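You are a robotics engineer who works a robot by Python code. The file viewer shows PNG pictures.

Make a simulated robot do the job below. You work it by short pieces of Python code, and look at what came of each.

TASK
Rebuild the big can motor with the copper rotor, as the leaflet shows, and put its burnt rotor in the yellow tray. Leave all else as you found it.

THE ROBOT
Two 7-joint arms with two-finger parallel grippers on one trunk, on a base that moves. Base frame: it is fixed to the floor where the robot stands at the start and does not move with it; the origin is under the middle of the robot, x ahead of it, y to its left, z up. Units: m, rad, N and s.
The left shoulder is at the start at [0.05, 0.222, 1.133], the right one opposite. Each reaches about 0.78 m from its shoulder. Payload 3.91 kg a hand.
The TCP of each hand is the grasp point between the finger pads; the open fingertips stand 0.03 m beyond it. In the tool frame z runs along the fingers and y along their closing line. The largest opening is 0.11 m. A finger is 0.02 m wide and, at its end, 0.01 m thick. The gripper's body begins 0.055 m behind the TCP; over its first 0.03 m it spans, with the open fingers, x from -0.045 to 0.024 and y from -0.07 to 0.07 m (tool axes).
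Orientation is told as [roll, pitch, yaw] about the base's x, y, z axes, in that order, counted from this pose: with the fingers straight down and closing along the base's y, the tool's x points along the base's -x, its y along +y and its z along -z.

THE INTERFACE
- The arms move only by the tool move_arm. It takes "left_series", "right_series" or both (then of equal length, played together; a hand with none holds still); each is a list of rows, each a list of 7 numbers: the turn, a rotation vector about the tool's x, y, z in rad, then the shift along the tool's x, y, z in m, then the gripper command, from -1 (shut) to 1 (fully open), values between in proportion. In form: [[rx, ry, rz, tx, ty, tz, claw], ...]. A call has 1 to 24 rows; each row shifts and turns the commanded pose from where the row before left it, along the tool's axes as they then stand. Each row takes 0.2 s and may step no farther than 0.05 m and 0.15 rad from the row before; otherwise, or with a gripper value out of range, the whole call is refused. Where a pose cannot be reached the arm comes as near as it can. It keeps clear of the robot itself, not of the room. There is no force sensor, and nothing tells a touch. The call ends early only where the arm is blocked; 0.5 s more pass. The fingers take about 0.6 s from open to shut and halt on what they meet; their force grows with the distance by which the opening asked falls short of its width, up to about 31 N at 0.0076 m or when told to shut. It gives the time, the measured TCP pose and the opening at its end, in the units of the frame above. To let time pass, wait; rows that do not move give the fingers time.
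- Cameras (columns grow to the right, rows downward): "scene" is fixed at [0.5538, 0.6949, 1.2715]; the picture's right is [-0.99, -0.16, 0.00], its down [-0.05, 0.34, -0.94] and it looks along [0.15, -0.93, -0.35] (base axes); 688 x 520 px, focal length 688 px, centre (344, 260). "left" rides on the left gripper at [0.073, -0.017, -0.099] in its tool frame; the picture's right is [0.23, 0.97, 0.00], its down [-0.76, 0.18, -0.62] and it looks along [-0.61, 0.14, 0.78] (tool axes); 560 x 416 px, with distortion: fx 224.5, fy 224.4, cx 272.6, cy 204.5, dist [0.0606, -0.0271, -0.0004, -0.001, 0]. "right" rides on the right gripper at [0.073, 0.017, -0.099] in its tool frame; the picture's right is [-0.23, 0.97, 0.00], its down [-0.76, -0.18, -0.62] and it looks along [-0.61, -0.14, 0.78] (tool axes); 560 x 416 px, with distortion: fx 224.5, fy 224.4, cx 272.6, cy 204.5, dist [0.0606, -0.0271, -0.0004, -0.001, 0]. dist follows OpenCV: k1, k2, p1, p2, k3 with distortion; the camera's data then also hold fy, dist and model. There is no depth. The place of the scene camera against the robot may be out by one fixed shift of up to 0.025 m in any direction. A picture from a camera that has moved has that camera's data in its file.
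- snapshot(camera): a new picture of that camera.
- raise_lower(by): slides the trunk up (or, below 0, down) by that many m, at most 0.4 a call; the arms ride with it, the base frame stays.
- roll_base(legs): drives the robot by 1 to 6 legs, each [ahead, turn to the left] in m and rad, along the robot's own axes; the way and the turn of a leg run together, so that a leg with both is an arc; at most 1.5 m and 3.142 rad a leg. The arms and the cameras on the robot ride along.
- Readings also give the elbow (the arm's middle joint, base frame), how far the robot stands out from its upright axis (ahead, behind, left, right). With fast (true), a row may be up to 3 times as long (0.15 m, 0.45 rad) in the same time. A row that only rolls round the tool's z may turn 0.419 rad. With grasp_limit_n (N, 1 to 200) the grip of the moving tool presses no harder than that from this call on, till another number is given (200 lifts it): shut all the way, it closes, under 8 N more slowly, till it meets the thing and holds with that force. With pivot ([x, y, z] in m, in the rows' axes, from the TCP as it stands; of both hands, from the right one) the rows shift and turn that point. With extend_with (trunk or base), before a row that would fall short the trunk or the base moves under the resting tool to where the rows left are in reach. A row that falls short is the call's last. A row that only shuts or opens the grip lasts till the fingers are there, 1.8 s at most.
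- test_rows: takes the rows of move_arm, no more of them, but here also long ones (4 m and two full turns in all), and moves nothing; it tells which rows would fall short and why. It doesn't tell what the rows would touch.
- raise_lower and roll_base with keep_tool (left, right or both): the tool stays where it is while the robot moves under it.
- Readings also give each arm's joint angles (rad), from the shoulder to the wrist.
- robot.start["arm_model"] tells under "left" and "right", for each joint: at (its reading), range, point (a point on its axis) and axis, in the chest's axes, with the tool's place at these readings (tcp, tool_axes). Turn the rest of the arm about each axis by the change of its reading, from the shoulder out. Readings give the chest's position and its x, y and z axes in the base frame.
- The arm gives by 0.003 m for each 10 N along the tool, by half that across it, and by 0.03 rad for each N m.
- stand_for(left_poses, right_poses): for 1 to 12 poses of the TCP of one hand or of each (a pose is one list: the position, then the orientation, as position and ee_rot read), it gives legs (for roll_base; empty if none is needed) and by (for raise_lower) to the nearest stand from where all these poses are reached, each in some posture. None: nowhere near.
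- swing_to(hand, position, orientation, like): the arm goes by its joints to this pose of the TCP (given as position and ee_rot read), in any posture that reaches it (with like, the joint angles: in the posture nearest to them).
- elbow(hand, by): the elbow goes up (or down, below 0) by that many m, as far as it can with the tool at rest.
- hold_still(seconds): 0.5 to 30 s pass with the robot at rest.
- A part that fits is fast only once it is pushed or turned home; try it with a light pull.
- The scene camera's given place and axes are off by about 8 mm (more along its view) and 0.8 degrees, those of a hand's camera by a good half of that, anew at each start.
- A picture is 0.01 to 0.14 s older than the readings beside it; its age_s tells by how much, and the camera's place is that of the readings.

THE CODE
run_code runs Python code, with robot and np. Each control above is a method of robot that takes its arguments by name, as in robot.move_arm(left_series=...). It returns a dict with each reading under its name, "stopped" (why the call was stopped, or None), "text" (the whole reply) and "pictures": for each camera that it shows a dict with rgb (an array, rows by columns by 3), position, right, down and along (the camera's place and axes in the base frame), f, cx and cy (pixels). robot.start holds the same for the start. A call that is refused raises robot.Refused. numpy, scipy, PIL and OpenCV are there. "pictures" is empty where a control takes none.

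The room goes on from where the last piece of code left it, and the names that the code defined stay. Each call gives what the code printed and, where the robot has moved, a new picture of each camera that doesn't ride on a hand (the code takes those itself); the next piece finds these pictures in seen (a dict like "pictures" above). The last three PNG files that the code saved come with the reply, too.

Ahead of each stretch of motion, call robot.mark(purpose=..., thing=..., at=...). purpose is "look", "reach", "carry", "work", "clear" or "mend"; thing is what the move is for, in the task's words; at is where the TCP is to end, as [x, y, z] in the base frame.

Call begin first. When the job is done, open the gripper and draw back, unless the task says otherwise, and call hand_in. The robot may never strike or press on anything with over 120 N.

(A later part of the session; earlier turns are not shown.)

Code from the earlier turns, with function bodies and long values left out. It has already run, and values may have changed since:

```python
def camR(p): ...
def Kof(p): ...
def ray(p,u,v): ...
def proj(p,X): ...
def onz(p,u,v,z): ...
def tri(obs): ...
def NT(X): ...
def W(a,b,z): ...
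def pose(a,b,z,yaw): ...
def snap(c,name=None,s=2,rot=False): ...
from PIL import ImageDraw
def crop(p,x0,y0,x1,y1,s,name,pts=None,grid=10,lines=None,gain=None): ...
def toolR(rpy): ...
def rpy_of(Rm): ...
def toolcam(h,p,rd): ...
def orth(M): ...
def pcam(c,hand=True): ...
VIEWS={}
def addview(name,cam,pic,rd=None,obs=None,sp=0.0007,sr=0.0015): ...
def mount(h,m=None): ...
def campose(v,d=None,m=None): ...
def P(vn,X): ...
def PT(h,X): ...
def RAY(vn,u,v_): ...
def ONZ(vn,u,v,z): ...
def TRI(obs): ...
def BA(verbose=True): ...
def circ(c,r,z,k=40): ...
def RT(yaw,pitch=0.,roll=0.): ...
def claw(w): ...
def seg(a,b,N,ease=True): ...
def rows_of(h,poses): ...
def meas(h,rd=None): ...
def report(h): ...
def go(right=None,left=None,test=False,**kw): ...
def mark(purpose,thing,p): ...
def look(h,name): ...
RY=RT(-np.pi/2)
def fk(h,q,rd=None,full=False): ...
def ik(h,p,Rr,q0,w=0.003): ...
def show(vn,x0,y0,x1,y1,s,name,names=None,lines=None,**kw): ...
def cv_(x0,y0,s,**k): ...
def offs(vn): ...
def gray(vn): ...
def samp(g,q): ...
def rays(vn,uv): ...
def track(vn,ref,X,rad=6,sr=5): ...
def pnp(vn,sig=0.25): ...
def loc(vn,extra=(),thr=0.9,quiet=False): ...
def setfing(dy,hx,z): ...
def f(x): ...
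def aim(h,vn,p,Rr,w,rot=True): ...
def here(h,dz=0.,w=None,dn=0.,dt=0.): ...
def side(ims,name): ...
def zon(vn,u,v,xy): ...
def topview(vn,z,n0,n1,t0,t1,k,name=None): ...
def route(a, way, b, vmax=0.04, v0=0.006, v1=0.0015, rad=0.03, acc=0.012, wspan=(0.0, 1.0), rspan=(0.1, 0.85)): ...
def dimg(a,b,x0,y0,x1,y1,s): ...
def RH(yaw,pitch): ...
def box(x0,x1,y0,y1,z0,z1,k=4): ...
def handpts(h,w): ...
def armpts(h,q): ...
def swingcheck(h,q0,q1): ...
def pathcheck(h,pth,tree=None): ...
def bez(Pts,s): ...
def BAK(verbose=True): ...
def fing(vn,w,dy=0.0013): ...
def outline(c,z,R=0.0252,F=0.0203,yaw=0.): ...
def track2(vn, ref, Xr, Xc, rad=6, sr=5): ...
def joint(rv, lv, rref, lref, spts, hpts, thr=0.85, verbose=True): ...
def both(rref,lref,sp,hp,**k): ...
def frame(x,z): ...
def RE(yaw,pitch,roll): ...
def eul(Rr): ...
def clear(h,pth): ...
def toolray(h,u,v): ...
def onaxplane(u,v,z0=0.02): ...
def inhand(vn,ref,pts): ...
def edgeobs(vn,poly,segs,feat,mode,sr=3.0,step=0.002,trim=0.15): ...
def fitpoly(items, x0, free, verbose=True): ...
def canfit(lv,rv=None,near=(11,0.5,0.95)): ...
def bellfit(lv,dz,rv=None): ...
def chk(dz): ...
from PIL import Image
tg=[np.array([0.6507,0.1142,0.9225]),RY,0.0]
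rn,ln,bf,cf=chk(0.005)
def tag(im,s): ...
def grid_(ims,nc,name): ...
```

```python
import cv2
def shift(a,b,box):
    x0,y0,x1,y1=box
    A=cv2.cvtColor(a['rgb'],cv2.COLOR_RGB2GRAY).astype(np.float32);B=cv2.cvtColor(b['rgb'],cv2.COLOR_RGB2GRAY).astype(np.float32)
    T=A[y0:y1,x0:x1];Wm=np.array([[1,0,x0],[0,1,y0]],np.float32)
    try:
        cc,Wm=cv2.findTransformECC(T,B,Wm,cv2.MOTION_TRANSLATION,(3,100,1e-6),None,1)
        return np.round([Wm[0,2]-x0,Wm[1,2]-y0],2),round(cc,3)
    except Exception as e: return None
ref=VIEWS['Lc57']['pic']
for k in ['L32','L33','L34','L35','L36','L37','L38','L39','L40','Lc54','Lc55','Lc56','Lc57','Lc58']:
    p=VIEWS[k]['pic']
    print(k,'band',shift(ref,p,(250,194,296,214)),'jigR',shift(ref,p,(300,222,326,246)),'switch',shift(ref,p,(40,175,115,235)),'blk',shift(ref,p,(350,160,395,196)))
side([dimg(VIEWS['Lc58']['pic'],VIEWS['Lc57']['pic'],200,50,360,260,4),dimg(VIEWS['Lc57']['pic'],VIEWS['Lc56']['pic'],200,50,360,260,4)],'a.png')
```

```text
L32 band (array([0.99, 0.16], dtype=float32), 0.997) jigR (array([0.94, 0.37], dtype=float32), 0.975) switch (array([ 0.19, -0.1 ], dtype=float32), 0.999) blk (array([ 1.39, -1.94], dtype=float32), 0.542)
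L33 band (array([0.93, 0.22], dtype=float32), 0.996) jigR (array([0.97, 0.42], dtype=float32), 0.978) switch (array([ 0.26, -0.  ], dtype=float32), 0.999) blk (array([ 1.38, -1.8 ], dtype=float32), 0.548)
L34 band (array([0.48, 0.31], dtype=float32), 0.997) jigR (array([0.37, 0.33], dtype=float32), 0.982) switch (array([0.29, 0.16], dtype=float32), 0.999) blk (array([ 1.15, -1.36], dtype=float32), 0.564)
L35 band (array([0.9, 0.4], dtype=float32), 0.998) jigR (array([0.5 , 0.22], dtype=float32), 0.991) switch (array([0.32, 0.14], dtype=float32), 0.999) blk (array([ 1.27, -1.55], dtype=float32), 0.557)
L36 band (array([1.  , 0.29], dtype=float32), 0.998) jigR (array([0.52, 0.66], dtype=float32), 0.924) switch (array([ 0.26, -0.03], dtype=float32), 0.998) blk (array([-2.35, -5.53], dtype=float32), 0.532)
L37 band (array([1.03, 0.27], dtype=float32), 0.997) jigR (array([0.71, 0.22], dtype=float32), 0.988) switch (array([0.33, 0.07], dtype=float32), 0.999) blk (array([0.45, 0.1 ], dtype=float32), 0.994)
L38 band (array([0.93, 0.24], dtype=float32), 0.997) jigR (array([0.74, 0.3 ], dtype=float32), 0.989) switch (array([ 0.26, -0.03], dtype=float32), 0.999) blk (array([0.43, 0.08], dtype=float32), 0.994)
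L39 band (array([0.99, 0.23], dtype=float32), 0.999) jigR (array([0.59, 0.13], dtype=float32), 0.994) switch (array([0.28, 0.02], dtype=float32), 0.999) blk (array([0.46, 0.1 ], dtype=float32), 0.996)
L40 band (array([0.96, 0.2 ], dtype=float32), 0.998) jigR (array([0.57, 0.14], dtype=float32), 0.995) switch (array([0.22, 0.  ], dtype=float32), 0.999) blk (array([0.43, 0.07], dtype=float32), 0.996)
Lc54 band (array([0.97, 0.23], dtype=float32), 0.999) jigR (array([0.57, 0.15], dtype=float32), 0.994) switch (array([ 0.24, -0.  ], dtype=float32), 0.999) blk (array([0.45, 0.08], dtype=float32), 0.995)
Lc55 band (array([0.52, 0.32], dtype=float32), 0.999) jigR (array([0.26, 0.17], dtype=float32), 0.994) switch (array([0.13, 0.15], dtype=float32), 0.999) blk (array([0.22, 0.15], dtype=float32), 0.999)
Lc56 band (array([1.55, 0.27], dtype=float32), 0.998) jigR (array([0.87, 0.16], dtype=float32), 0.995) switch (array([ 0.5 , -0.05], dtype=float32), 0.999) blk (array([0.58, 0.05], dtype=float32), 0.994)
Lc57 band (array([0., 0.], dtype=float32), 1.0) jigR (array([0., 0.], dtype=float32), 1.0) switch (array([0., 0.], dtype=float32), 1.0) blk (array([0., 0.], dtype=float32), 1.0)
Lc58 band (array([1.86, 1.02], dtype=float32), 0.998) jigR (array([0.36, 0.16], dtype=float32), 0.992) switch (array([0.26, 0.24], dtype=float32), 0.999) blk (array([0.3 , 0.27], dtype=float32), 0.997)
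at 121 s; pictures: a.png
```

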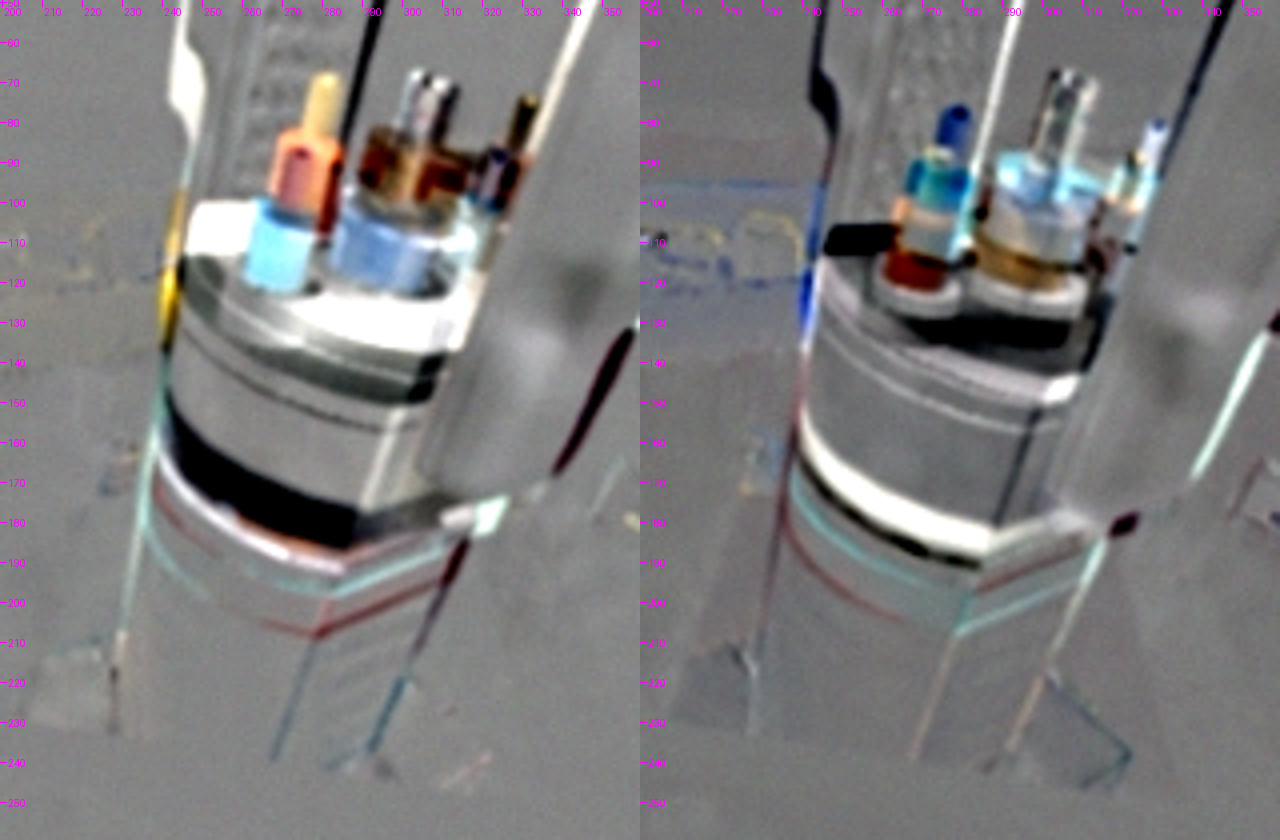

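```python
for i in [54,55,56,57,58]:
    rn,ln='R%d'%i,'Lc%d'%i
    dz=VIEWS[rn]['p'][2]-0.9157
    bf=bellfit(ln,dz,rn);cf=canfit(ln)
    print(i,'TCP',np.round(VIEWS[rn]['p'],4),'bell-can mm',np.round((bf[:2]-cf[:2])*1000,2),'yaw',round(bf[2]-cf[2],4),'dz',round(bf[3]*1000,2), offs(rn))
```

```text
fit [ 0.6499  0.1142 -0.0054  0.0056] n 45 rms 0.41
fit [ 0.6498  0.1143 -0.0175  0.    ] n 30 rms 0.29
54 TCP [0.6501 0.1144 0.9212] bell-can mm [ 0.14 -0.04] yaw 0.0121 dz 5.6 (array([-0.0013,  0.0006, -0.0018]), array([ 0.0011, -0.0021,  0.0035]))
fit [ 0.6506  0.1131 -0.0057  0.004 ] n 45 rms 0.43
fit [ 0.6496  0.1144 -0.0244  0.    ] n 30 rms 0.27
55 TCP [0.6507 0.1134 0.9196] bell-can mm [ 1.   -1.28] yaw 0.0187 dz 4.04 (array([-0.0008, -0.0001,  0.0001]), array([ 0.0003, -0.0053,  0.0013]))
fit [ 0.6496  0.1136 -0.005   0.0033] n 45 rms 0.4
fit [ 0.6495  0.1141 -0.0282  0.    ] n 30 rms 0.33
56 TCP [0.6497 0.1136 0.9188] bell-can mm [ 0.06 -0.54] yaw 0.0231 dz 3.28 (array([-0.001 , -0.0006, -0.0016]), array([ 0.002 , -0.0044,  0.004 ]))
fit [ 0.6499  0.1134 -0.002  -0.0006] n 45 rms 0.35
fit [ 0.6498  0.1143 -0.0183  0.    ] n 30 rms 0.32
57 TCP [0.65   0.1137 0.9153] bell-can mm [ 0.06 -0.92] yaw 0.0163 dz -0.58 (array([-0.0007, -0.0005,  0.0049]), array([ 0.0015, -0.0046,  0.0041]))
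fit [ 0.649   0.1134 -0.0039  0.0066] n 44 rms 0.33
fit [ 0.6491  0.1139 -0.0163  0.    ] n 30 rms 0.31
58 TCP [0.6493 0.1138 0.9223] bell-can mm [-0.05 -0.51] yaw 0.0124 dz 6.56 (array([-0.0014, -0.0004, -0.0002]), array([ 0.0018, -0.0019,  0.0039]))
at 121 s; pictures: none, as the robot has not moved
```

```python
up=[np.array([0.6505,0.1142,0.9345]),RY,0.0]
dn_=[np.array([0.6502,0.1143,0.9235]),RY,0.0]
mark('mend','end cap and brush plate (lift clear, set on again)',[0.6502,0.1143,0.9157])
go(right=seg(here('right'),up,3)+seg(up,dn_,4))
rn,ln,bf,cf=chk(0.006)
print(rn,VIEWS[rn]['p'],'bell-can mm',np.round((bf[:2]-cf[:2])*1000,2),'yaw',round(bf[2]-cf[2],4),'dz',round(bf[3]*1000,2))
side([show('Lc58',200,50,360,260,4,None,names=[]),show(ln,200,50,360,260,4,None,names=[])],'a.png')
```

```text
right cmd [0.6502 0.1143 0.9235] meas-cmd mm [-0.5  0.2  0.3] rot mrad [ 1.  -3.   0.5] open 0.0392 j [1.756, 0.267, -1.852, 1.698, -1.419, 1.319, -0.175] chest z 1.134
R59 5 ['JNL', 'JFL', 'tLf', 'brass', 'pin'] rms 0.05
  TCP [0.649  0.1151 0.9233] true-cmd mm [-1.23  0.84 -0.24] mrad [ 1.6 -2.8  3.6]  tip [0.6491 0.1152 0.8933]
fit [ 0.6488  0.115  -0.0089  0.0077] n 44 rms 0.4
fit [ 0.6491  0.1139 -0.0259  0.    ] n 30 rms 0.3
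R59 [0.649  0.1151 0.9233] bell-can mm [-0.34  1.03] yaw 0.017 dz 7.74
at 123 s; pictures: scene, a.png
```

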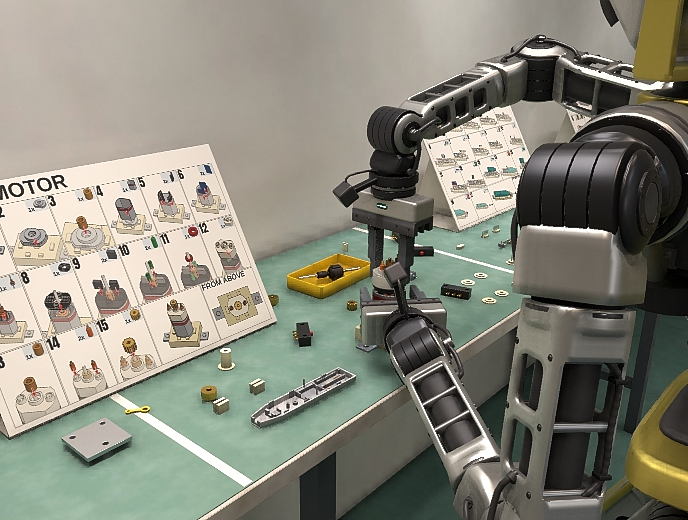

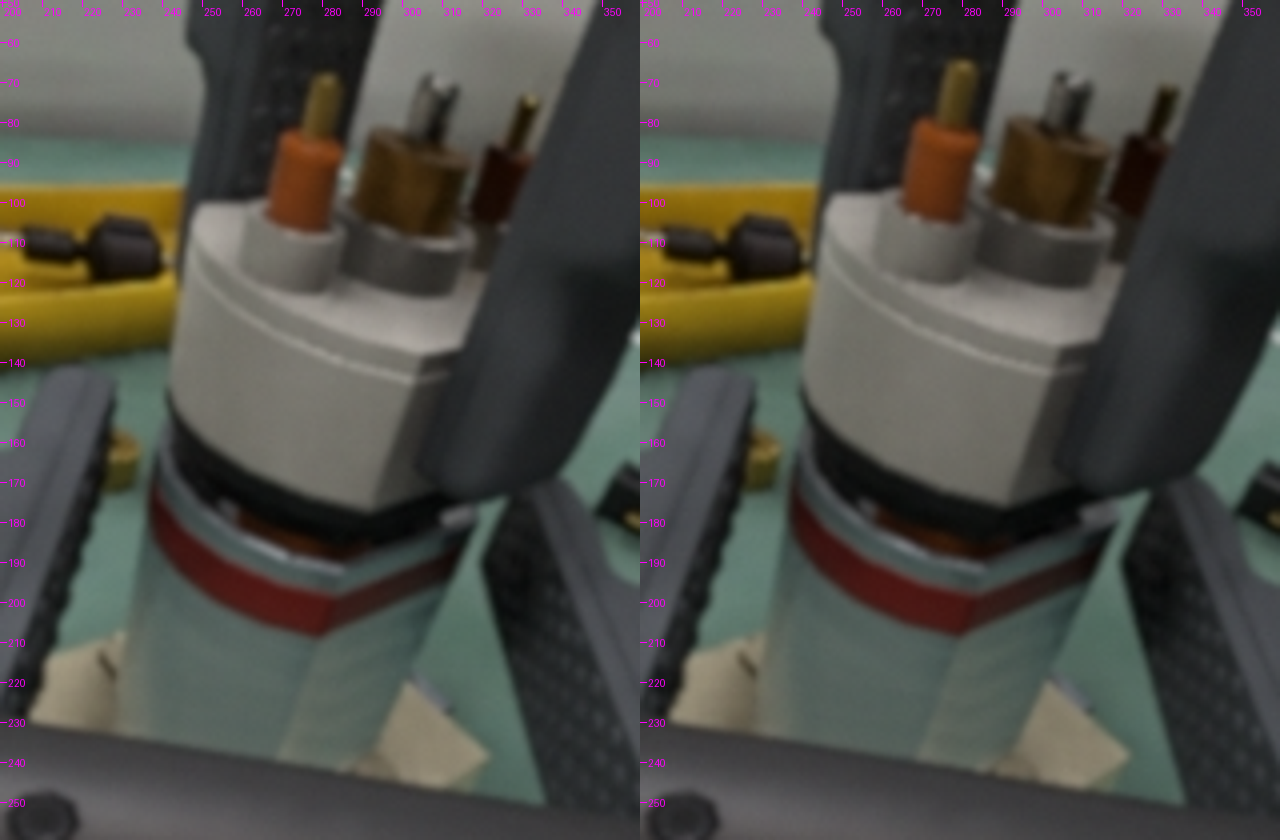

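```python
a=[np.array([0.6504,0.1133,0.9225]),RY,0.0];b=[np.array([0.6504,0.1135,0.9192]),RY,0.0]
go(right=seg(here('right'),a,1)+seg(a,b,2))
rn,ln,bf,cf=chk(0.003)
print(rn,VIEWS[rn]['p'],'bell-can mm',np.round((bf[:2]-cf[:2])*1000,2),'yaw',round(bf[2]-cf[2],4),'dz',round(bf[3]*1000,2))
side([show('Lc56',200,50,360,260,4,None,names=[]),show(ln,200,50,360,260,4,None,names=[])],'a.png')
```

```text
right cmd [0.6504 0.1135 0.9192] meas-cmd mm [-0.5 -0.5  1.6] rot mrad [ 3.  -4.   0.5] open 0.0392 j [1.749, 0.271, -1.857, 1.698, -1.428, 1.312, -0.175] chest z 1.1341
R60 5 ['JNL', 'JFL', 'tLf', 'brass', 'pin'] rms 0.07
  TCP [0.649  0.1139 0.9197] true-cmd mm [-1.38  0.38  0.47] mrad [ 3.3 -3.6  2.9]  tip [0.6491 0.114  0.8897]
fit [ 0.6489  0.1138 -0.008   0.0042] n 44 rms 0.4
fit [ 0.6491  0.1141 -0.0158  0.    ] n 30 rms 0.32
R60 [0.649  0.1139 0.9197] bell-can mm [-0.24 -0.27] yaw 0.0077 dz 4.15
at 124 s; pictures: scene, a.png
```

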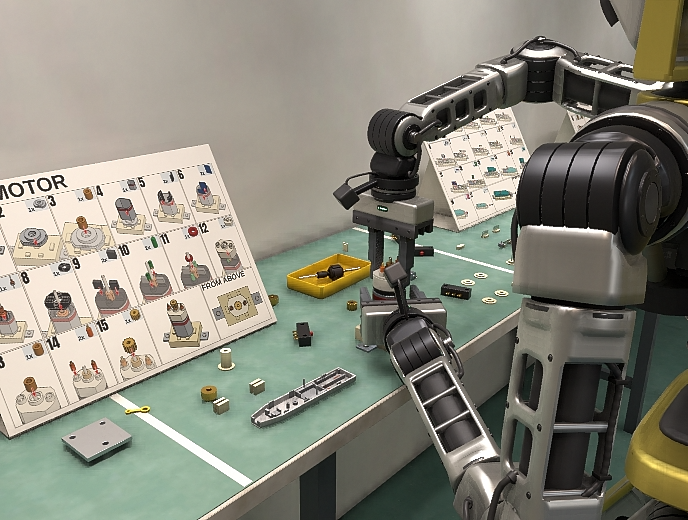

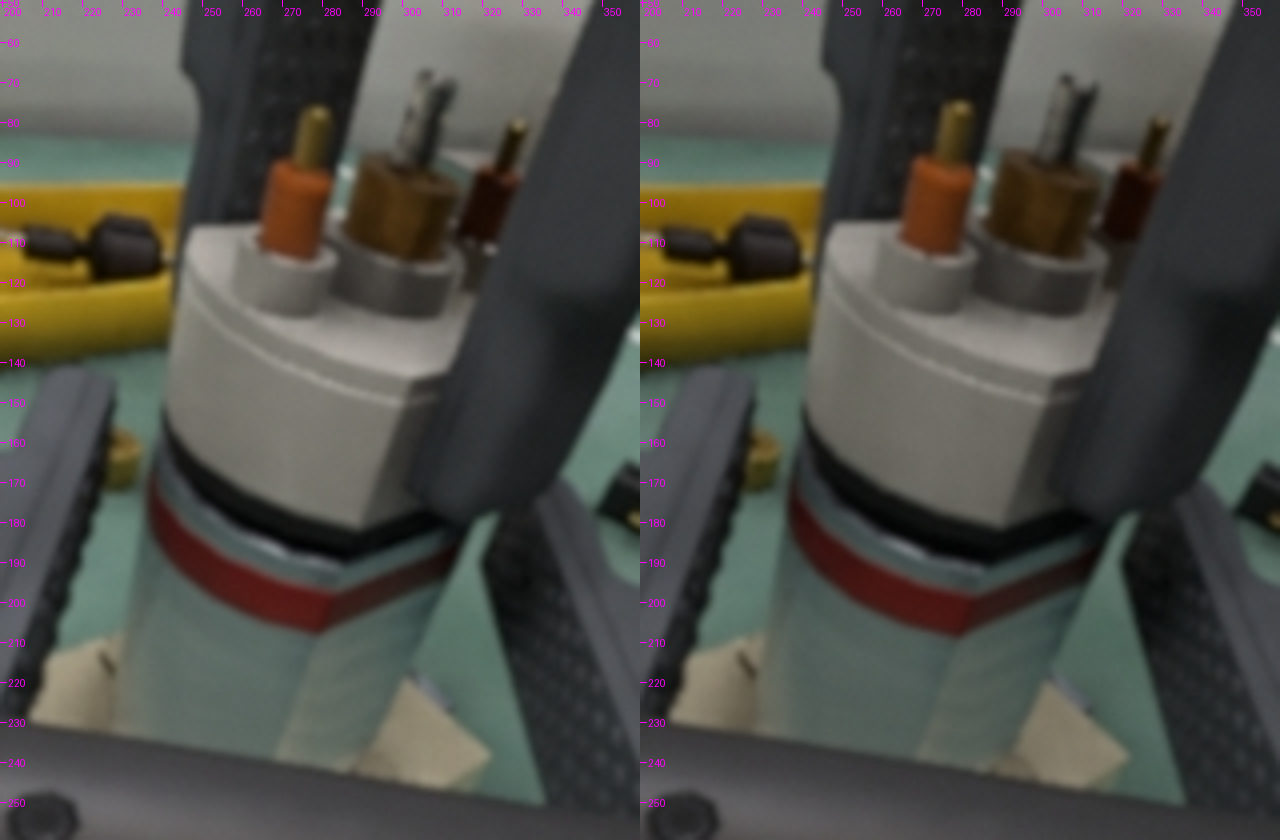

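```python
a=[np.array([0.6510,0.1130,0.9207]),RY,0.0];b=[np.array([0.6509,0.1131,0.9185]),RY,0.0]
go(right=seg(here('right'),a,1)+[a]+seg(a,b,2))
rn,ln,bf,cf=chk(0.003)
print(rn,VIEWS[rn]['p'],'bell-can mm',np.round((bf[:2]-cf[:2])*1000,2),'yaw',round(bf[2]-cf[2],4),'dz',round(bf[3]*1000,2))
side([show('Lc60',200,50,360,260,4,None,names=[]),show(ln,200,50,360,260,4,None,names=[])],'a.png')
```

```text
right cmd [0.6509 0.1131 0.9185] meas-cmd mm [-1.3  0.4 -1.5] rot mrad [ 1.  -1.   3.5] open 0.0392 j [1.745, 0.271, -1.861, 1.696, -1.431, 1.309, -0.176] chest z 1.134
R61 5 ['JNL', 'JFL', 'tLf', 'brass', 'pin'] rms 0.19
  TCP [0.6498 0.1134 0.9169] true-cmd mm [-1.11  0.31 -1.55] mrad [ 1.3 -1.8  2.7]  tip [0.6498 0.1134 0.8869]
fit [ 0.6495  0.1129 -0.0024  0.001 ] n 45 rms 0.36
fit [ 0.649   0.114  -0.0248  0.    ] n 30 rms 0.3
R61 [0.6498 0.1134 0.9169] bell-can mm [ 0.59 -1.15] yaw 0.0223 dz 1.01
at 125 s; pictures: scene, a.png
```

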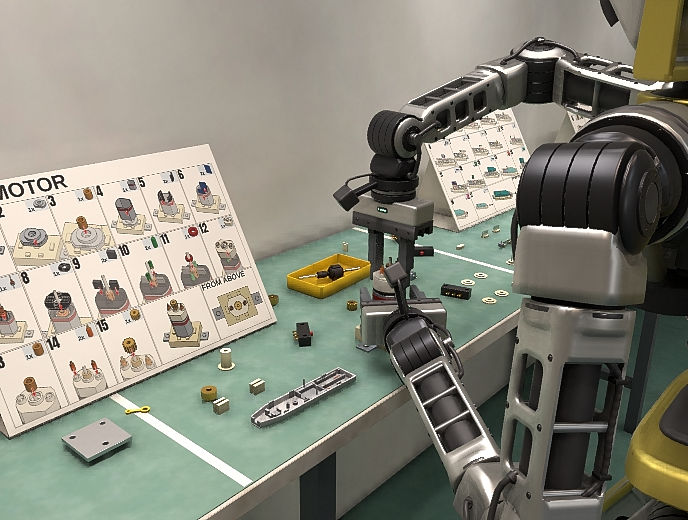

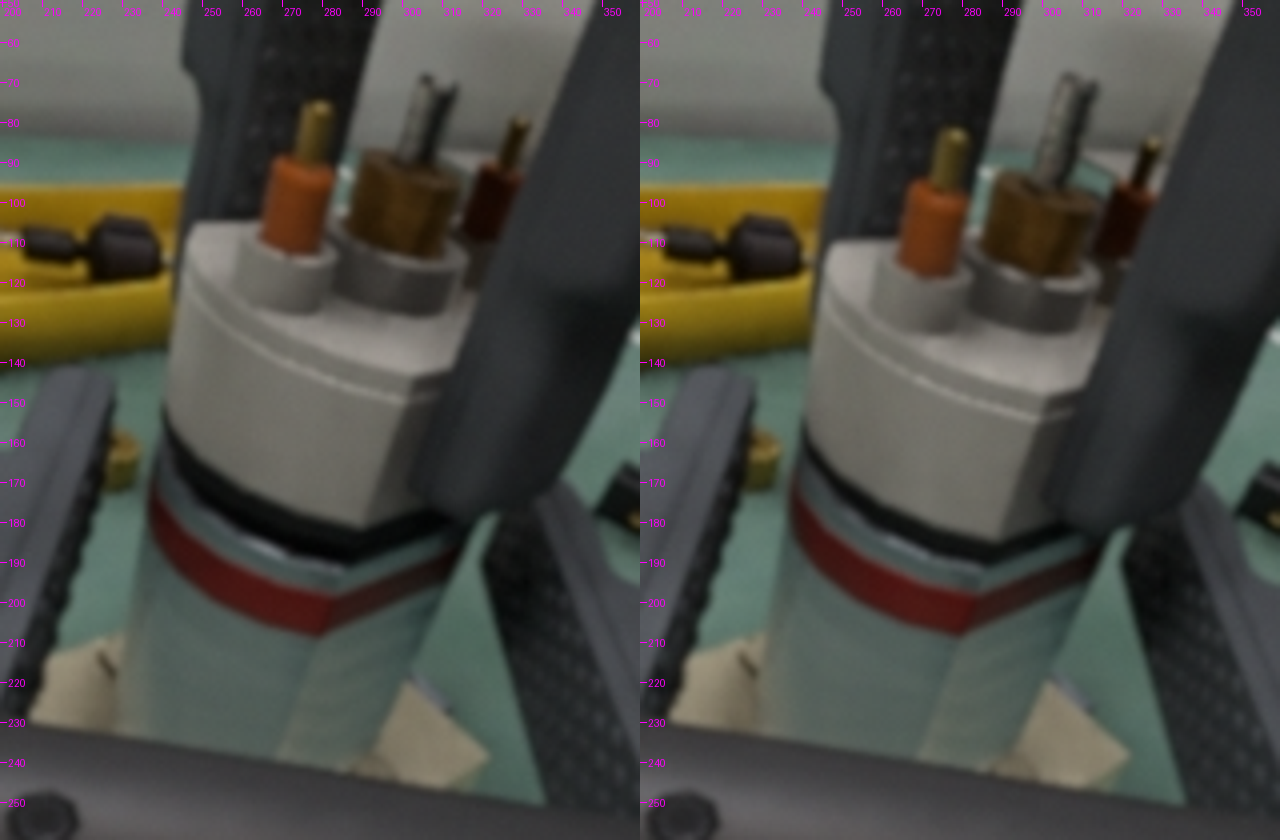

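```python
for ln,rn in [('L4','R21'),('L4',None),('L5','R22'),('L9','R28'),('Lc57','R57'),('Lc57',None),('Lc61','R61'),('Lc61',None)]:
    try:
        bf=bellfit(ln,0.0,rn);cf=canfit(ln)
        it=[(ln,.8737,0,[0,1,2,(11,0.5,0.95)],'red','up'),(ln,.8666,0,[0,1,2,(11,0.5,0.95)],'red','down')]
        print(ln,rn,'bell-can mm',np.round((bf[:2]-cf[:2])*1000,2),'yaw',round(bf[2]-cf[2],4),'dz',round(bf[3]*1000,2))
    except Exception as e: print(ln,e)
for rn in ['R12','R13','R16','R21','R57','R58','R61']:
    r1=fitpoly([(rn,.901,0,[(11,.1,.9),(5,.1,.9),6,9,10],'lum','abs')],[.65,.1135,0,VIEWS[rn]['p'][2]-0.9157],[0,1],verbose=False)
    r2=fitpoly([(rn,.8702,0,[0,1,2],'red','ridge')],[.65,.1135,0,0 if rn!='R13' else 0.0048],[0,1],verbose=False)
    print(rn,np.round(r1[:2],4),np.round(r2[:2],4),np.round((r1-r2)[:2]*1000,2))
```

```text
fit [ 0.6496  0.1132 -0.0092 -0.0003] n 45 rms 0.29
fit [ 0.6493  0.1139 -0.0309  0.    ] n 30 rms 0.31
L4 R21 bell-can mm [ 0.24 -0.65] yaw 0.0216 dz -0.33
fit [ 0.6499  0.1131 -0.0143 -0.0006] n 15 rms 0.26
fit [ 0.6493  0.1139 -0.0309  0.    ] n 30 rms 0.31
L4 None bell-can mm [ 0.53 -0.83] yaw 0.0166 dz -0.58
fit [ 0.6493  0.1132 -0.0105 -0.0002] n 45 rms 0.3
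fit [ 0.6492  0.1137 -0.0327  0.    ] n 30 rms 0.41
L5 R22 bell-can mm [ 0.11 -0.48] yaw 0.0222 dz -0.2
fit [ 0.6497  0.1128 -0.007   0.0006] n 44 rms 0.28
fit [ 0.6492  0.1136 -0.0414  0.    ] n 30 rms 0.29
L9 R28 bell-can mm [ 0.59 -0.83] yaw 0.0345 dz 0.64
fit [ 0.6499  0.1134 -0.0023 -0.0006] n 45 rms 0.35
fit [ 0.6498  0.1143 -0.0183  0.    ] n 30 rms 0.32
Lc57 R57 bell-can mm [ 0.06 -0.93] yaw 0.016 dz -0.58
fit [ 0.6502  0.1131 -0.0029 -0.0008] n 15 rms 0.31
fit [ 0.6498  0.1143 -0.0183  0.    ] n 30 rms 0.32
Lc57 None bell-can mm [ 0.37 -1.26] yaw 0.0155 dz -0.75
fit [ 0.6496  0.1129 -0.0033  0.001 ] n 46 rms 0.44
fit [ 0.649   0.114  -0.0248  0.    ] n 30 rms 0.3
Lc61 R61 bell-can mm [ 0.6 -1.1] yaw 0.0215 dz 1.04
fit [ 0.6492  0.1132 -0.0153  0.0015] n 15 rms 0.28
fit [ 0.649   0.114  -0.0248  0.    ] n 30 rms 0.3
Lc61 None bell-can mm [ 0.23 -0.77] yaw 0.0095 dz 1.48
R12 [0.6498 0.1141] [0.6503 0.1137] [-0.46  0.36]
R13 [0.6499 0.1138] [0.6503 0.1133] [-0.37  0.52]
R16 [0.6499 0.1146] [0.6503 0.1141] [-0.38  0.51]
R21 [0.6496 0.1137] [0.6499 0.1132] [-0.29  0.51]
R57 [0.6499 0.1139] [0.6505 0.114 ] [-0.64 -0.03]
R58 [0.649  0.1138] [0.6498 0.1138] [-0.77  0.03]
R61 [0.6496 0.1135] [0.6498 0.1138] [-0.26 -0.26]
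at 125 s; pictures: none, as the robot has not moved
```

```python
a=[np.array([0.6505,0.1139,0.9178]),RY,0.0];b=[np.array([0.6505,0.1140,0.9045]),RY,0.0]
mark('work','end cap and brush plate (press home)',[0.6505,0.1140,0.9153])
go(right=seg(here('right'),a,1)+seg(a,b,5))
rn,ln,bf,cf=chk(-0.0005)
print(rn,VIEWS[rn]['p'],'bell-can mm',np.round((bf[:2]-cf[:2])*1000,2),'yaw',round(bf[2]-cf[2],4),'dz',round(bf[3]*1000,2))
side([show('Lc57',200,50,360,260,4,None,names=[]),show(ln,200,50,360,260,4,None,names=[])],'a.png')
side([show('R57',220,100,320,240,6,None,names=[]),show(rn,220,100,320,240,6,None,names=[])],'b.png')
```

```text
right cmd [0.6505 0.114  0.9045] meas-cmd mm [-0.1 -1.1 11.5] rot mrad [ 0.  -8.   1.5] open 0.0392 j [1.761, 0.262, -1.881, 1.693, -1.417, 1.292, -0.18] chest z 1.1316
R62 5 ['JNL', 'JFL', 'tLf', 'brass', 'pin'] rms 0.11
  TCP [0.6496 0.1137 0.9152] true-cmd mm [-0.94 -0.29 10.69] mrad [ 0.6 -6.9  3.8]  tip [0.6498 0.1137 0.8852]
fit [ 0.6494  0.1131 -0.0025 -0.0006] n 45 rms 0.49
fit [ 0.649   0.114  -0.0279  0.    ] n 30 rms 0.28
R62 [0.6496 0.1137 0.9152] bell-can mm [ 0.46 -0.92] yaw 0.0254 dz -0.62
at 126 s; pictures: scene, a.png, b.png
```

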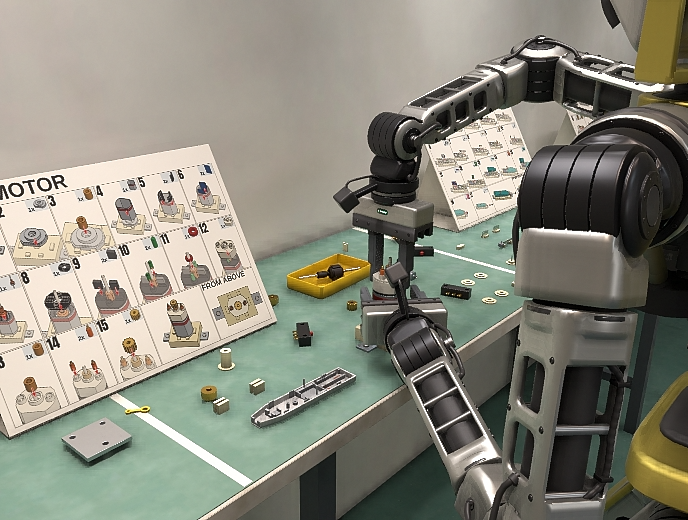

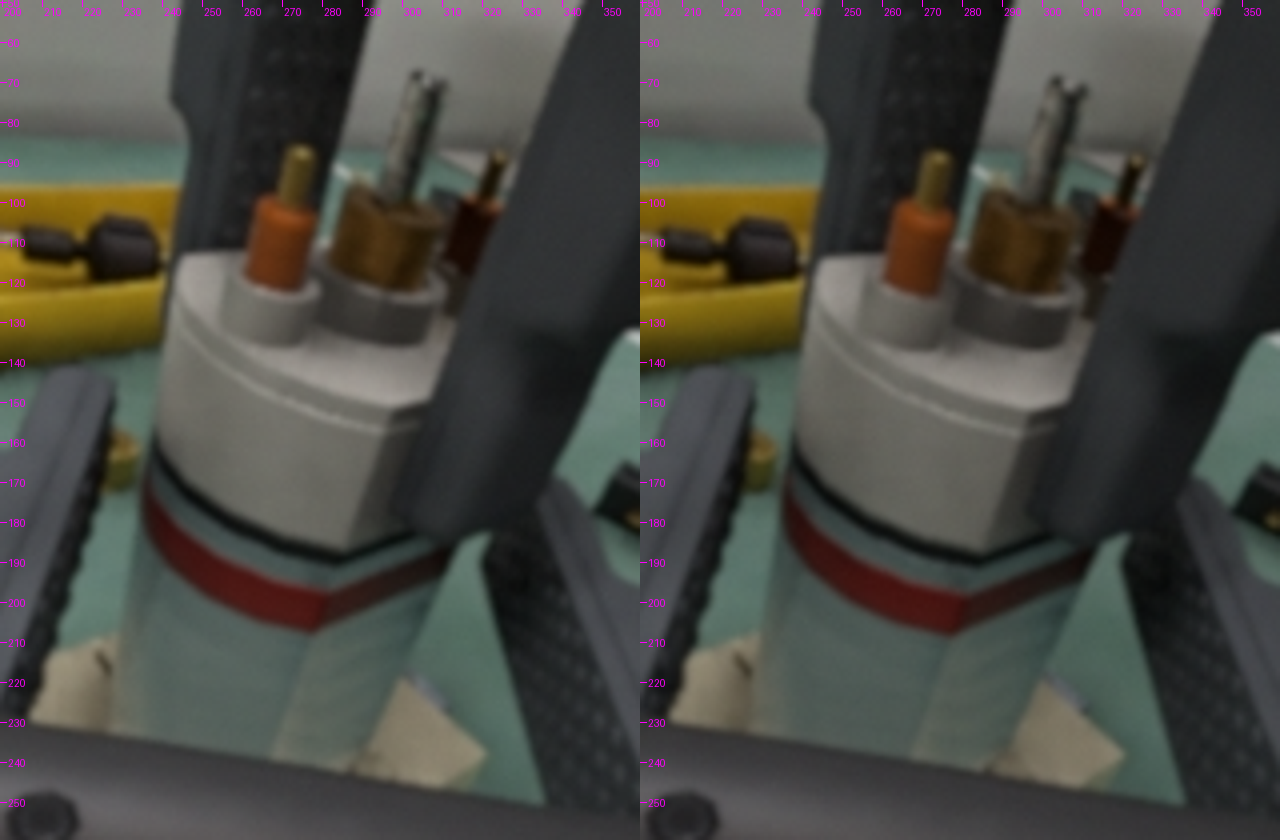

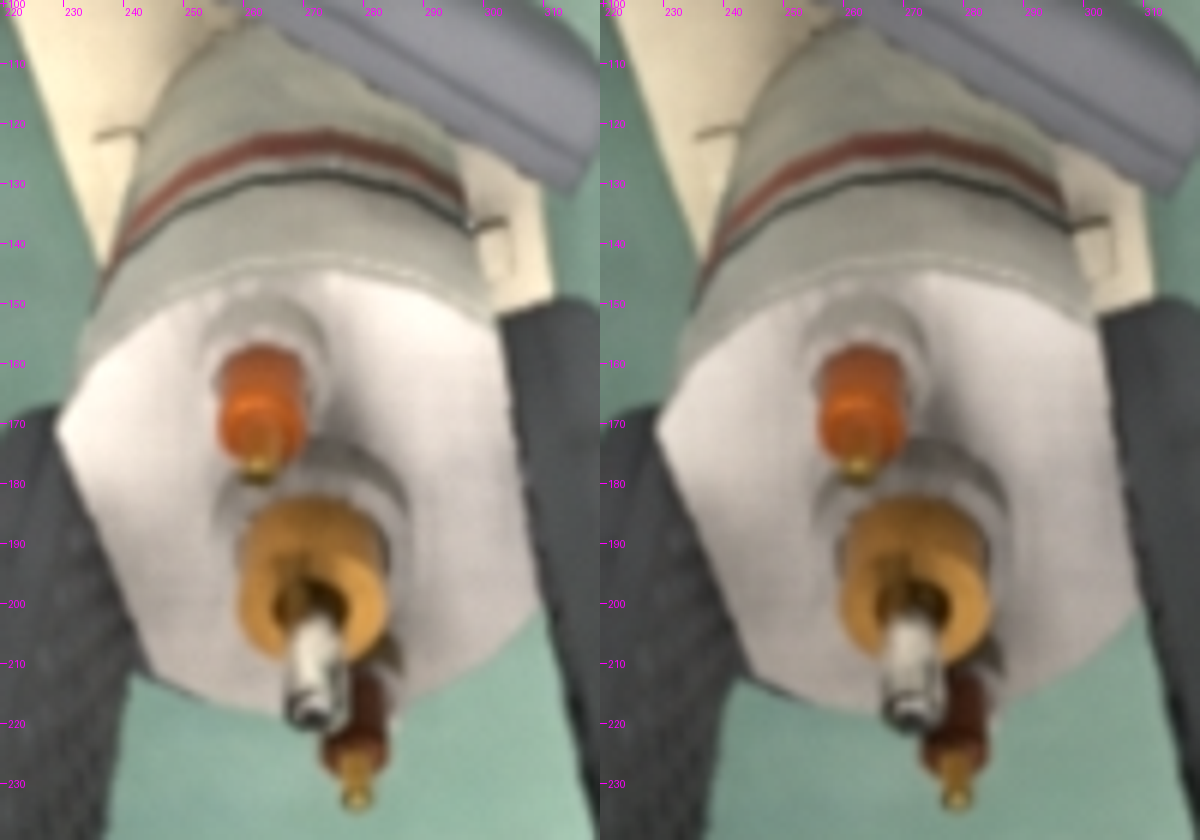

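```python
a=[np.array([0.6505,0.1140,0.9150]),RY,0.0];b=[np.array([0.6505,0.1140,0.9190]),RY,0.0]
mark('work','end cap and brush plate (light pull to check the fit)',b[0])
go(right=seg(here('right'),a,2,ease=False)+seg(a,b,3,ease=False))
rn,ln,bf,cf=chk(0.002)
print(rn,VIEWS[rn]['p'],'dz',round(bf[3]*1000,2))
ref=VIEWS['Lc61']['pic'];p=VIEWS[ln]['pic']
print('band',shift(ref,p,(250,194,296,214)),'jigR',shift(ref,p,(300,222,326,246)))
side([show('Lc62',200,50,360,260,4,None,names=[]),show(ln,200,50,360,260,4,None,names=[])],'a.png')
```

```text
right cmd [0.6505 0.114  0.919 ] meas-cmd mm [-1.8  0.1 -1.4] rot mrad [ 1.  -6.   0.5] open 0.0392 j [1.768, 0.262, -1.878, 1.698, -1.412, 1.299, -0.175] chest z 1.1315
R63 5 ['JNL', 'JFL', 'tLf', 'brass', 'pin'] rms 0.08
  TCP [0.649  0.1142 0.9171] true-cmd mm [-1.55  0.23 -1.87] mrad [ 0.3 -5.1  2.8]  tip [0.6491 0.1142 0.8871]
fit [ 0.6489  0.114  -0.005   0.0015] n 45 rms 0.38
fit [ 0.6489  0.1146 -0.011   0.    ] n 30 rms 0.32
R63 [0.649  0.1142 0.9171] dz 1.55
band (array([-0.76,  0.91], dtype=float32), 0.998) jigR (array([-0.19,  0.09], dtype=float32), 0.994)
at 127 s; pictures: scene, a.png
```

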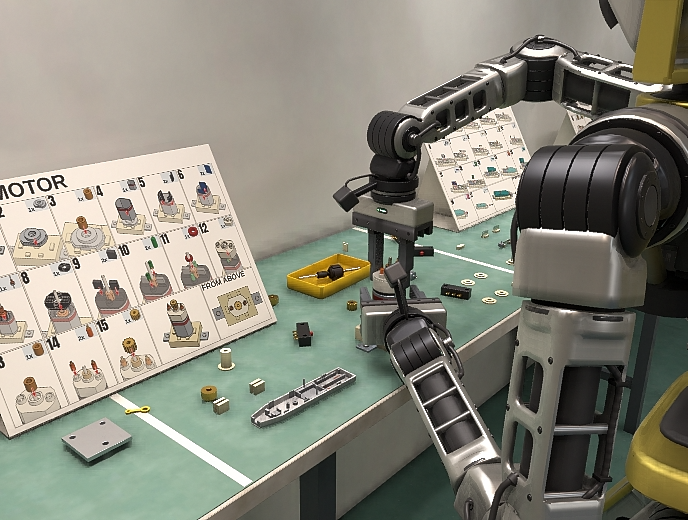

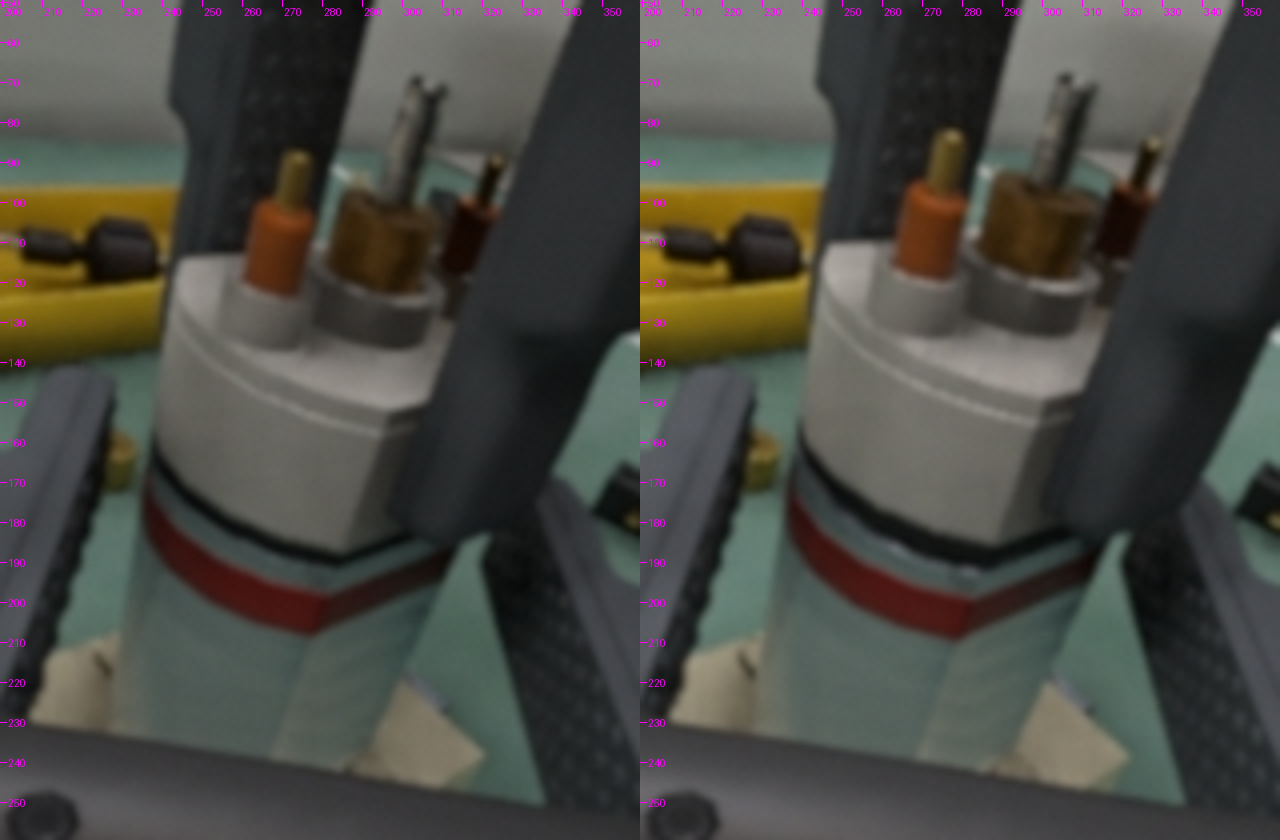

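```python
up=[np.array([0.6508,0.1138,0.9430]),RY,0.0]
dn_=[np.array([0.6507,0.1137,0.9228]),RY,0.0]
mark('mend','end cap and brush plate (lift clear, set on again)',[0.6500,0.1138,0.9157])
go(right=seg(here('right'),up,4)+route(up,[],dn_,vmax=0.008,v0=0.004,v1=0.001))
rn,ln,bf,cf=chk(0.006)
print(rn,VIEWS[rn]['p'],'bell-can mm',np.round((bf[:2]-cf[:2])*1000,2),'yaw',round(bf[2]-cf[2],4),'dz',round(bf[3]*1000,2))
show(ln,225,130,335,215,12,'a.png',names=[],gain=0.55)
```

```text
right cmd [0.6507 0.1137 0.9228] meas-cmd mm [ 0.6 -2.2  0.1] rot mrad [ 3.  -4.   0.5] open 0.0392 j [1.772, 0.271, -1.866, 1.698, -1.407, 1.309, -0.183] chest z 1.1315
R64 5 ['JNL', 'JFL', 'tLf', 'brass', 'pin'] rms 0.08
  TCP [0.6503 0.1126 0.9223] true-cmd mm [-0.44 -1.09 -0.48] mrad [ 2.5 -3.2  2.6]  tip [0.6504 0.1127 0.8923]
fit [ 0.6501  0.1125 -0.0068  0.0066] n 45 rms 0.35
fit [ 0.6491  0.1142 -0.012   0.    ] n 30 rms 0.36
R64 [0.6503 0.1126 0.9223] bell-can mm [ 0.95 -1.68] yaw 0.0052 dz 6.61
at 130 s; pictures: scene, a.png
```

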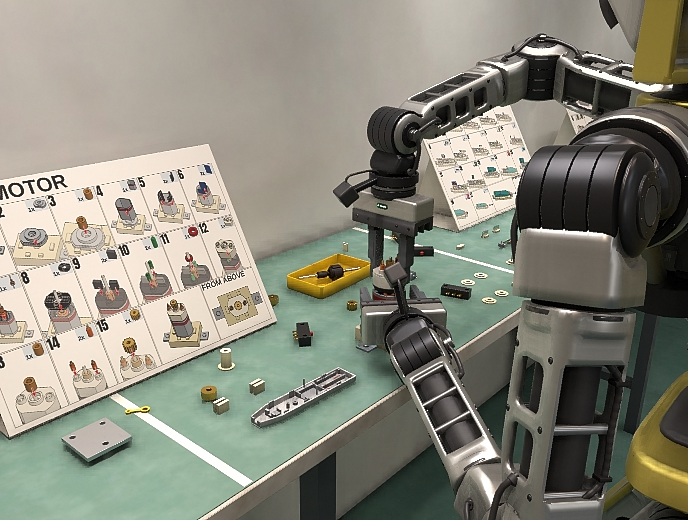

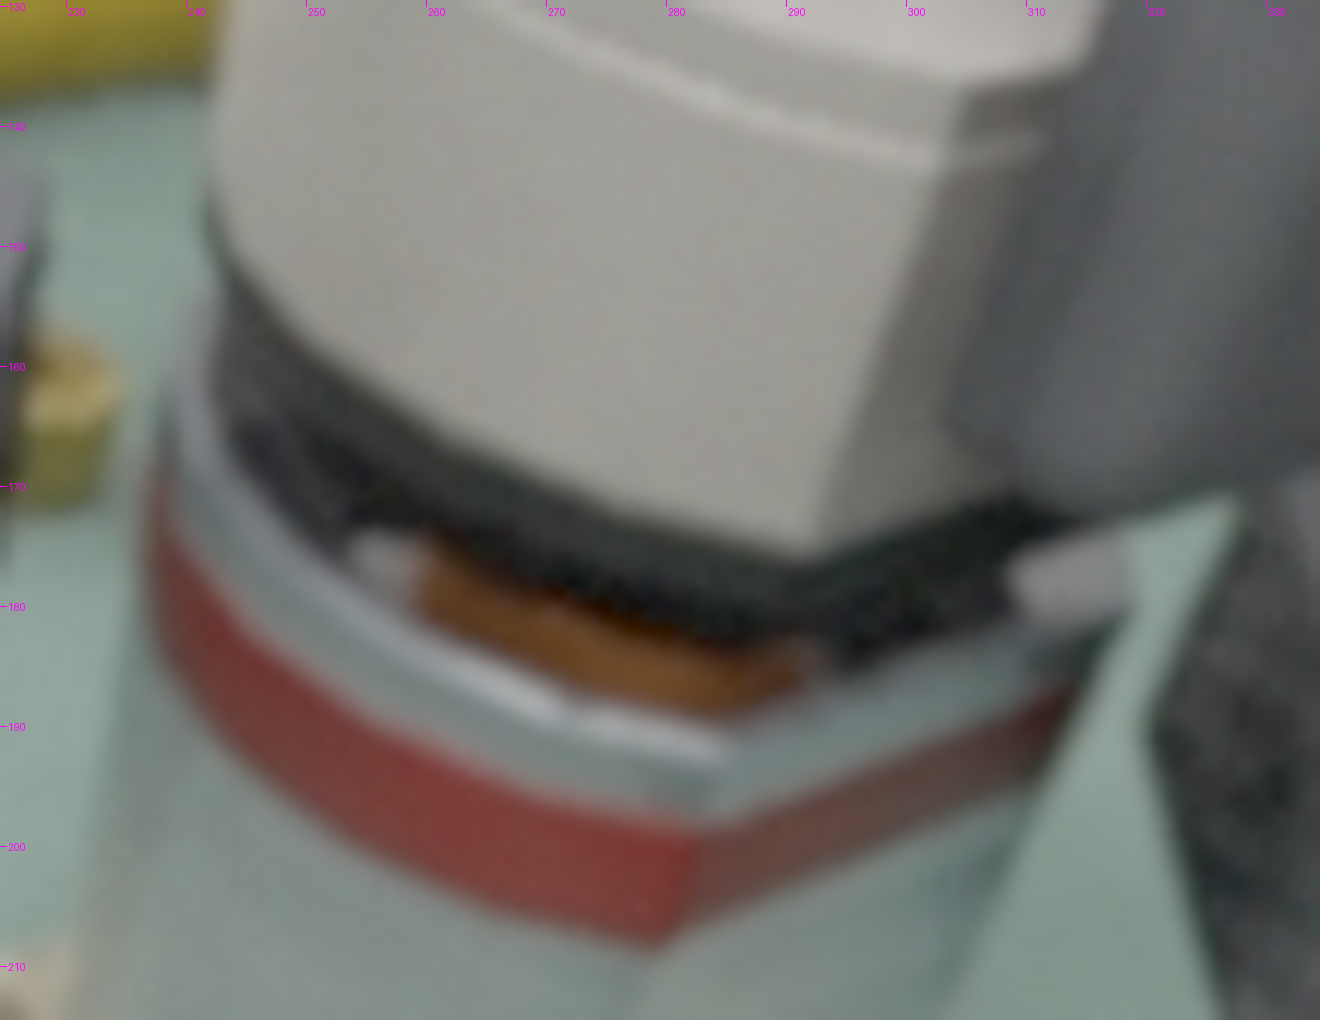

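```python
a=[np.array([0.6503,0.1143,0.9218]),RY,0.0];b=[np.array([0.6504,0.1142,0.9188]),RY,0.0]
go(right=seg(here('right'),a,1)+seg(a,b,2))
rn,ln,bf,cf=chk(0.003)
print(rn,VIEWS[rn]['p'],'bell-can mm',np.round((bf[:2]-cf[:2])*1000,2),'yaw',round(bf[2]-cf[2],4),'dz',round(bf[3]*1000,2))
side([show('Lc64',200,50,360,260,4,None,names=[]),show(ln,200,50,360,260,4,None,names=[])],'a.png')
```

```text
right cmd [0.6504 0.1142 0.9188] meas-cmd mm [ 0.2 -1.3 -0.4] rot mrad [ 1.  -2.   3.5] open 0.0392 j [1.761, 0.264, -1.871, 1.693, -1.414, 1.304, -0.18] chest z 1.1315
R65 5 ['JNL', 'JFL', 'tLf', 'brass', 'pin'] rms 0.12
  TCP [0.65   0.1141 0.9176] true-cmd mm [-0.42 -0.13 -1.15] mrad [-0.  -1.2  2.9]  tip [0.65   0.1141 0.8876]
fit [ 0.6498  0.1139 -0.0046  0.0019] n 45 rms 0.34
fit [ 0.649   0.1145 -0.0308  0.    ] n 30 rms 0.29
R65 [0.65   0.1141 0.9176] bell-can mm [ 0.75 -0.62] yaw 0.0262 dz 1.92
at 131 s; pictures: scene, a.png
```

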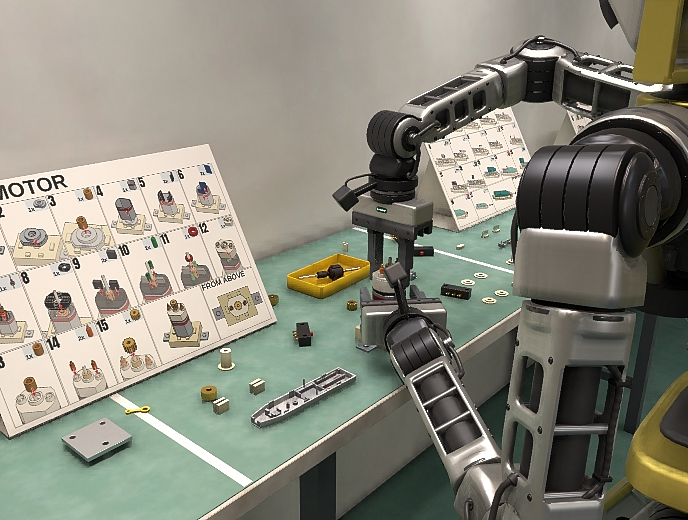

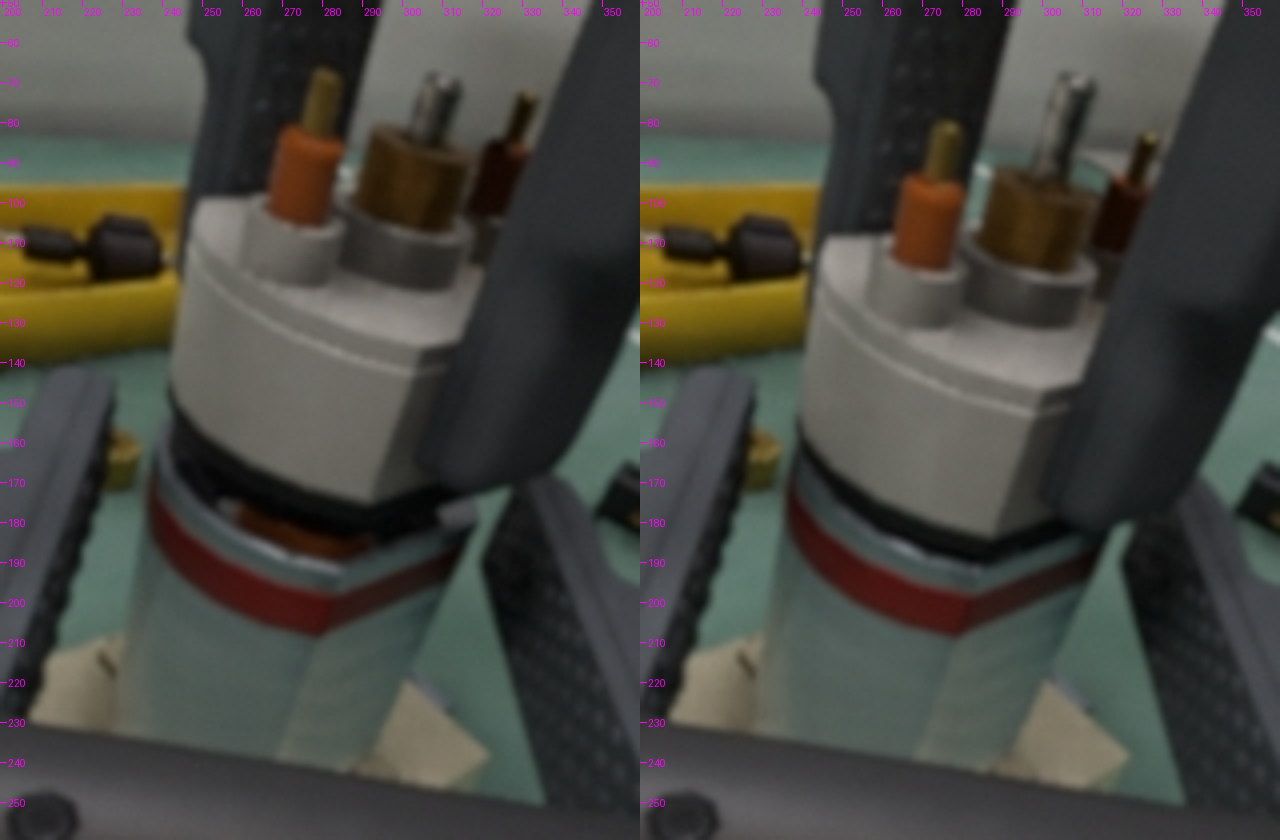

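```python
def rel(a,b):
    A=VIEWS[a]['pic'];B=VIEWS[b]['pic']
    cap=shift(A,B,(246,122,296,176));band=shift(A,B,(250,195,296,214));jig=shift(A,B,(300,222,326,246));sh=shift(A,B,(296,64,316,92))
    print(a,'->',b,'cap',cap,'band',band,'jig',jig,'shaft',sh)
def st(dz):
    rn,ln,bf,cf=chk(dz)
    print('>>',rn,VIEWS[rn]['p'].round(4),'can',cf[:2].round(4),'bell-can mm',np.round((bf[:2]-cf[:2])*1000,2),'yaw',round(bf[2]-cf[2],4),'dz',round(bf[3]*1000,2))
    return rn,ln
b=[np.array([0.6506,0.1141,0.9122]),RY,0.0]
mark('work','end cap and brush plate (press home)',[0.6503,0.1141,0.9153])
go(right=seg(here('right'),b,3))
rn,ln=st(-0.0005)
b=[np.array([0.6506,0.1141,0.9160]),RY,0.0]
go(right=seg(here('right'),b,2))
rn2,ln2=st(-0.0005)
rel('Lc65',ln);rel(ln,ln2)
side([show(ln,200,50,360,260,4,None,names=[]),show(ln2,200,50,360,260,4,None,names=[])],'a.png')
```

```text
right cmd [0.6506 0.1141 0.9122] meas-cmd mm [ 0.2 -0.7  4.4] rot mrad [ 2.  -4.   1.5] open 0.0392 j [1.756, 0.265, -1.874, 1.695, -1.422, 1.297, -0.178] chest z 1.1319
R66 5 ['JNL', 'JFL', 'tLf', 'brass', 'pin'] rms 0.09
  TCP [0.6499 0.1139 0.9154] true-cmd mm [-0.68 -0.23  3.15] mrad [ 2.1 -3.4  3.2]  tip [0.65   0.1139 0.8854]
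fit [ 0.6497  0.1136 -0.0038 -0.0006] n 45 rms 0.33
fit [ 0.6491  0.1145 -0.0333  0.    ] n 30 rms 0.28
>> R66 [0.6499 0.1139 0.9154] can [0.649  0.1145] bell-can mm [ 0.65 -0.9 ] yaw 0.0295 dz -0.63
right cmd [0.6506 0.1141 0.916 ] meas-cmd mm [ 0.2 -0.7  0.6] rot mrad [ 2.  -2.   1.5] open 0.0392 j [1.758, 0.265, -1.873, 1.695, -1.421, 1.299, -0.178] chest z 1.1316
R67 5 ['JNL', 'JFL', 'tLf', 'brass', 'pin'] rms 0.17
  TCP [0.65   0.1138 0.9154] true-cmd mm [-0.58 -0.29 -0.64] mrad [ 1.7 -1.6  3.6]  tip [0.6501 0.1139 0.8854]
fit [ 0.6497  0.1134 -0.0029 -0.0007] n 45 rms 0.29
fit [ 0.6489  0.1145 -0.0266  0.    ] n 30 rms 0.3
>> R67 [0.65   0.1138 0.9154] can [0.6489 0.1145] bell-can mm [ 0.83 -1.03] yaw 0.0237 dz -0.72
Lc65 -> Lc66 cap (array([-1.05,  4.4 ], dtype=float32), 0.973) band (array([-0.58, -0.28], dtype=float32), 0.998) jig (array([-0.34, -0.18], dtype=float32), 0.994) shaft (array([-0.85, -0.23], dtype=float32), 0.963)
Lc66 -> Lc67 cap (array([ 0.79, -0.36], dtype=float32), 0.993) band (array([ 0.82, -0.14], dtype=float32), 0.998) jig (array([ 0.39, -0.16], dtype=float32), 0.994) shaft (array([ 1.1 , -0.39], dtype=float32), 0.979)
at 132 s; pictures: scene, a.png
```

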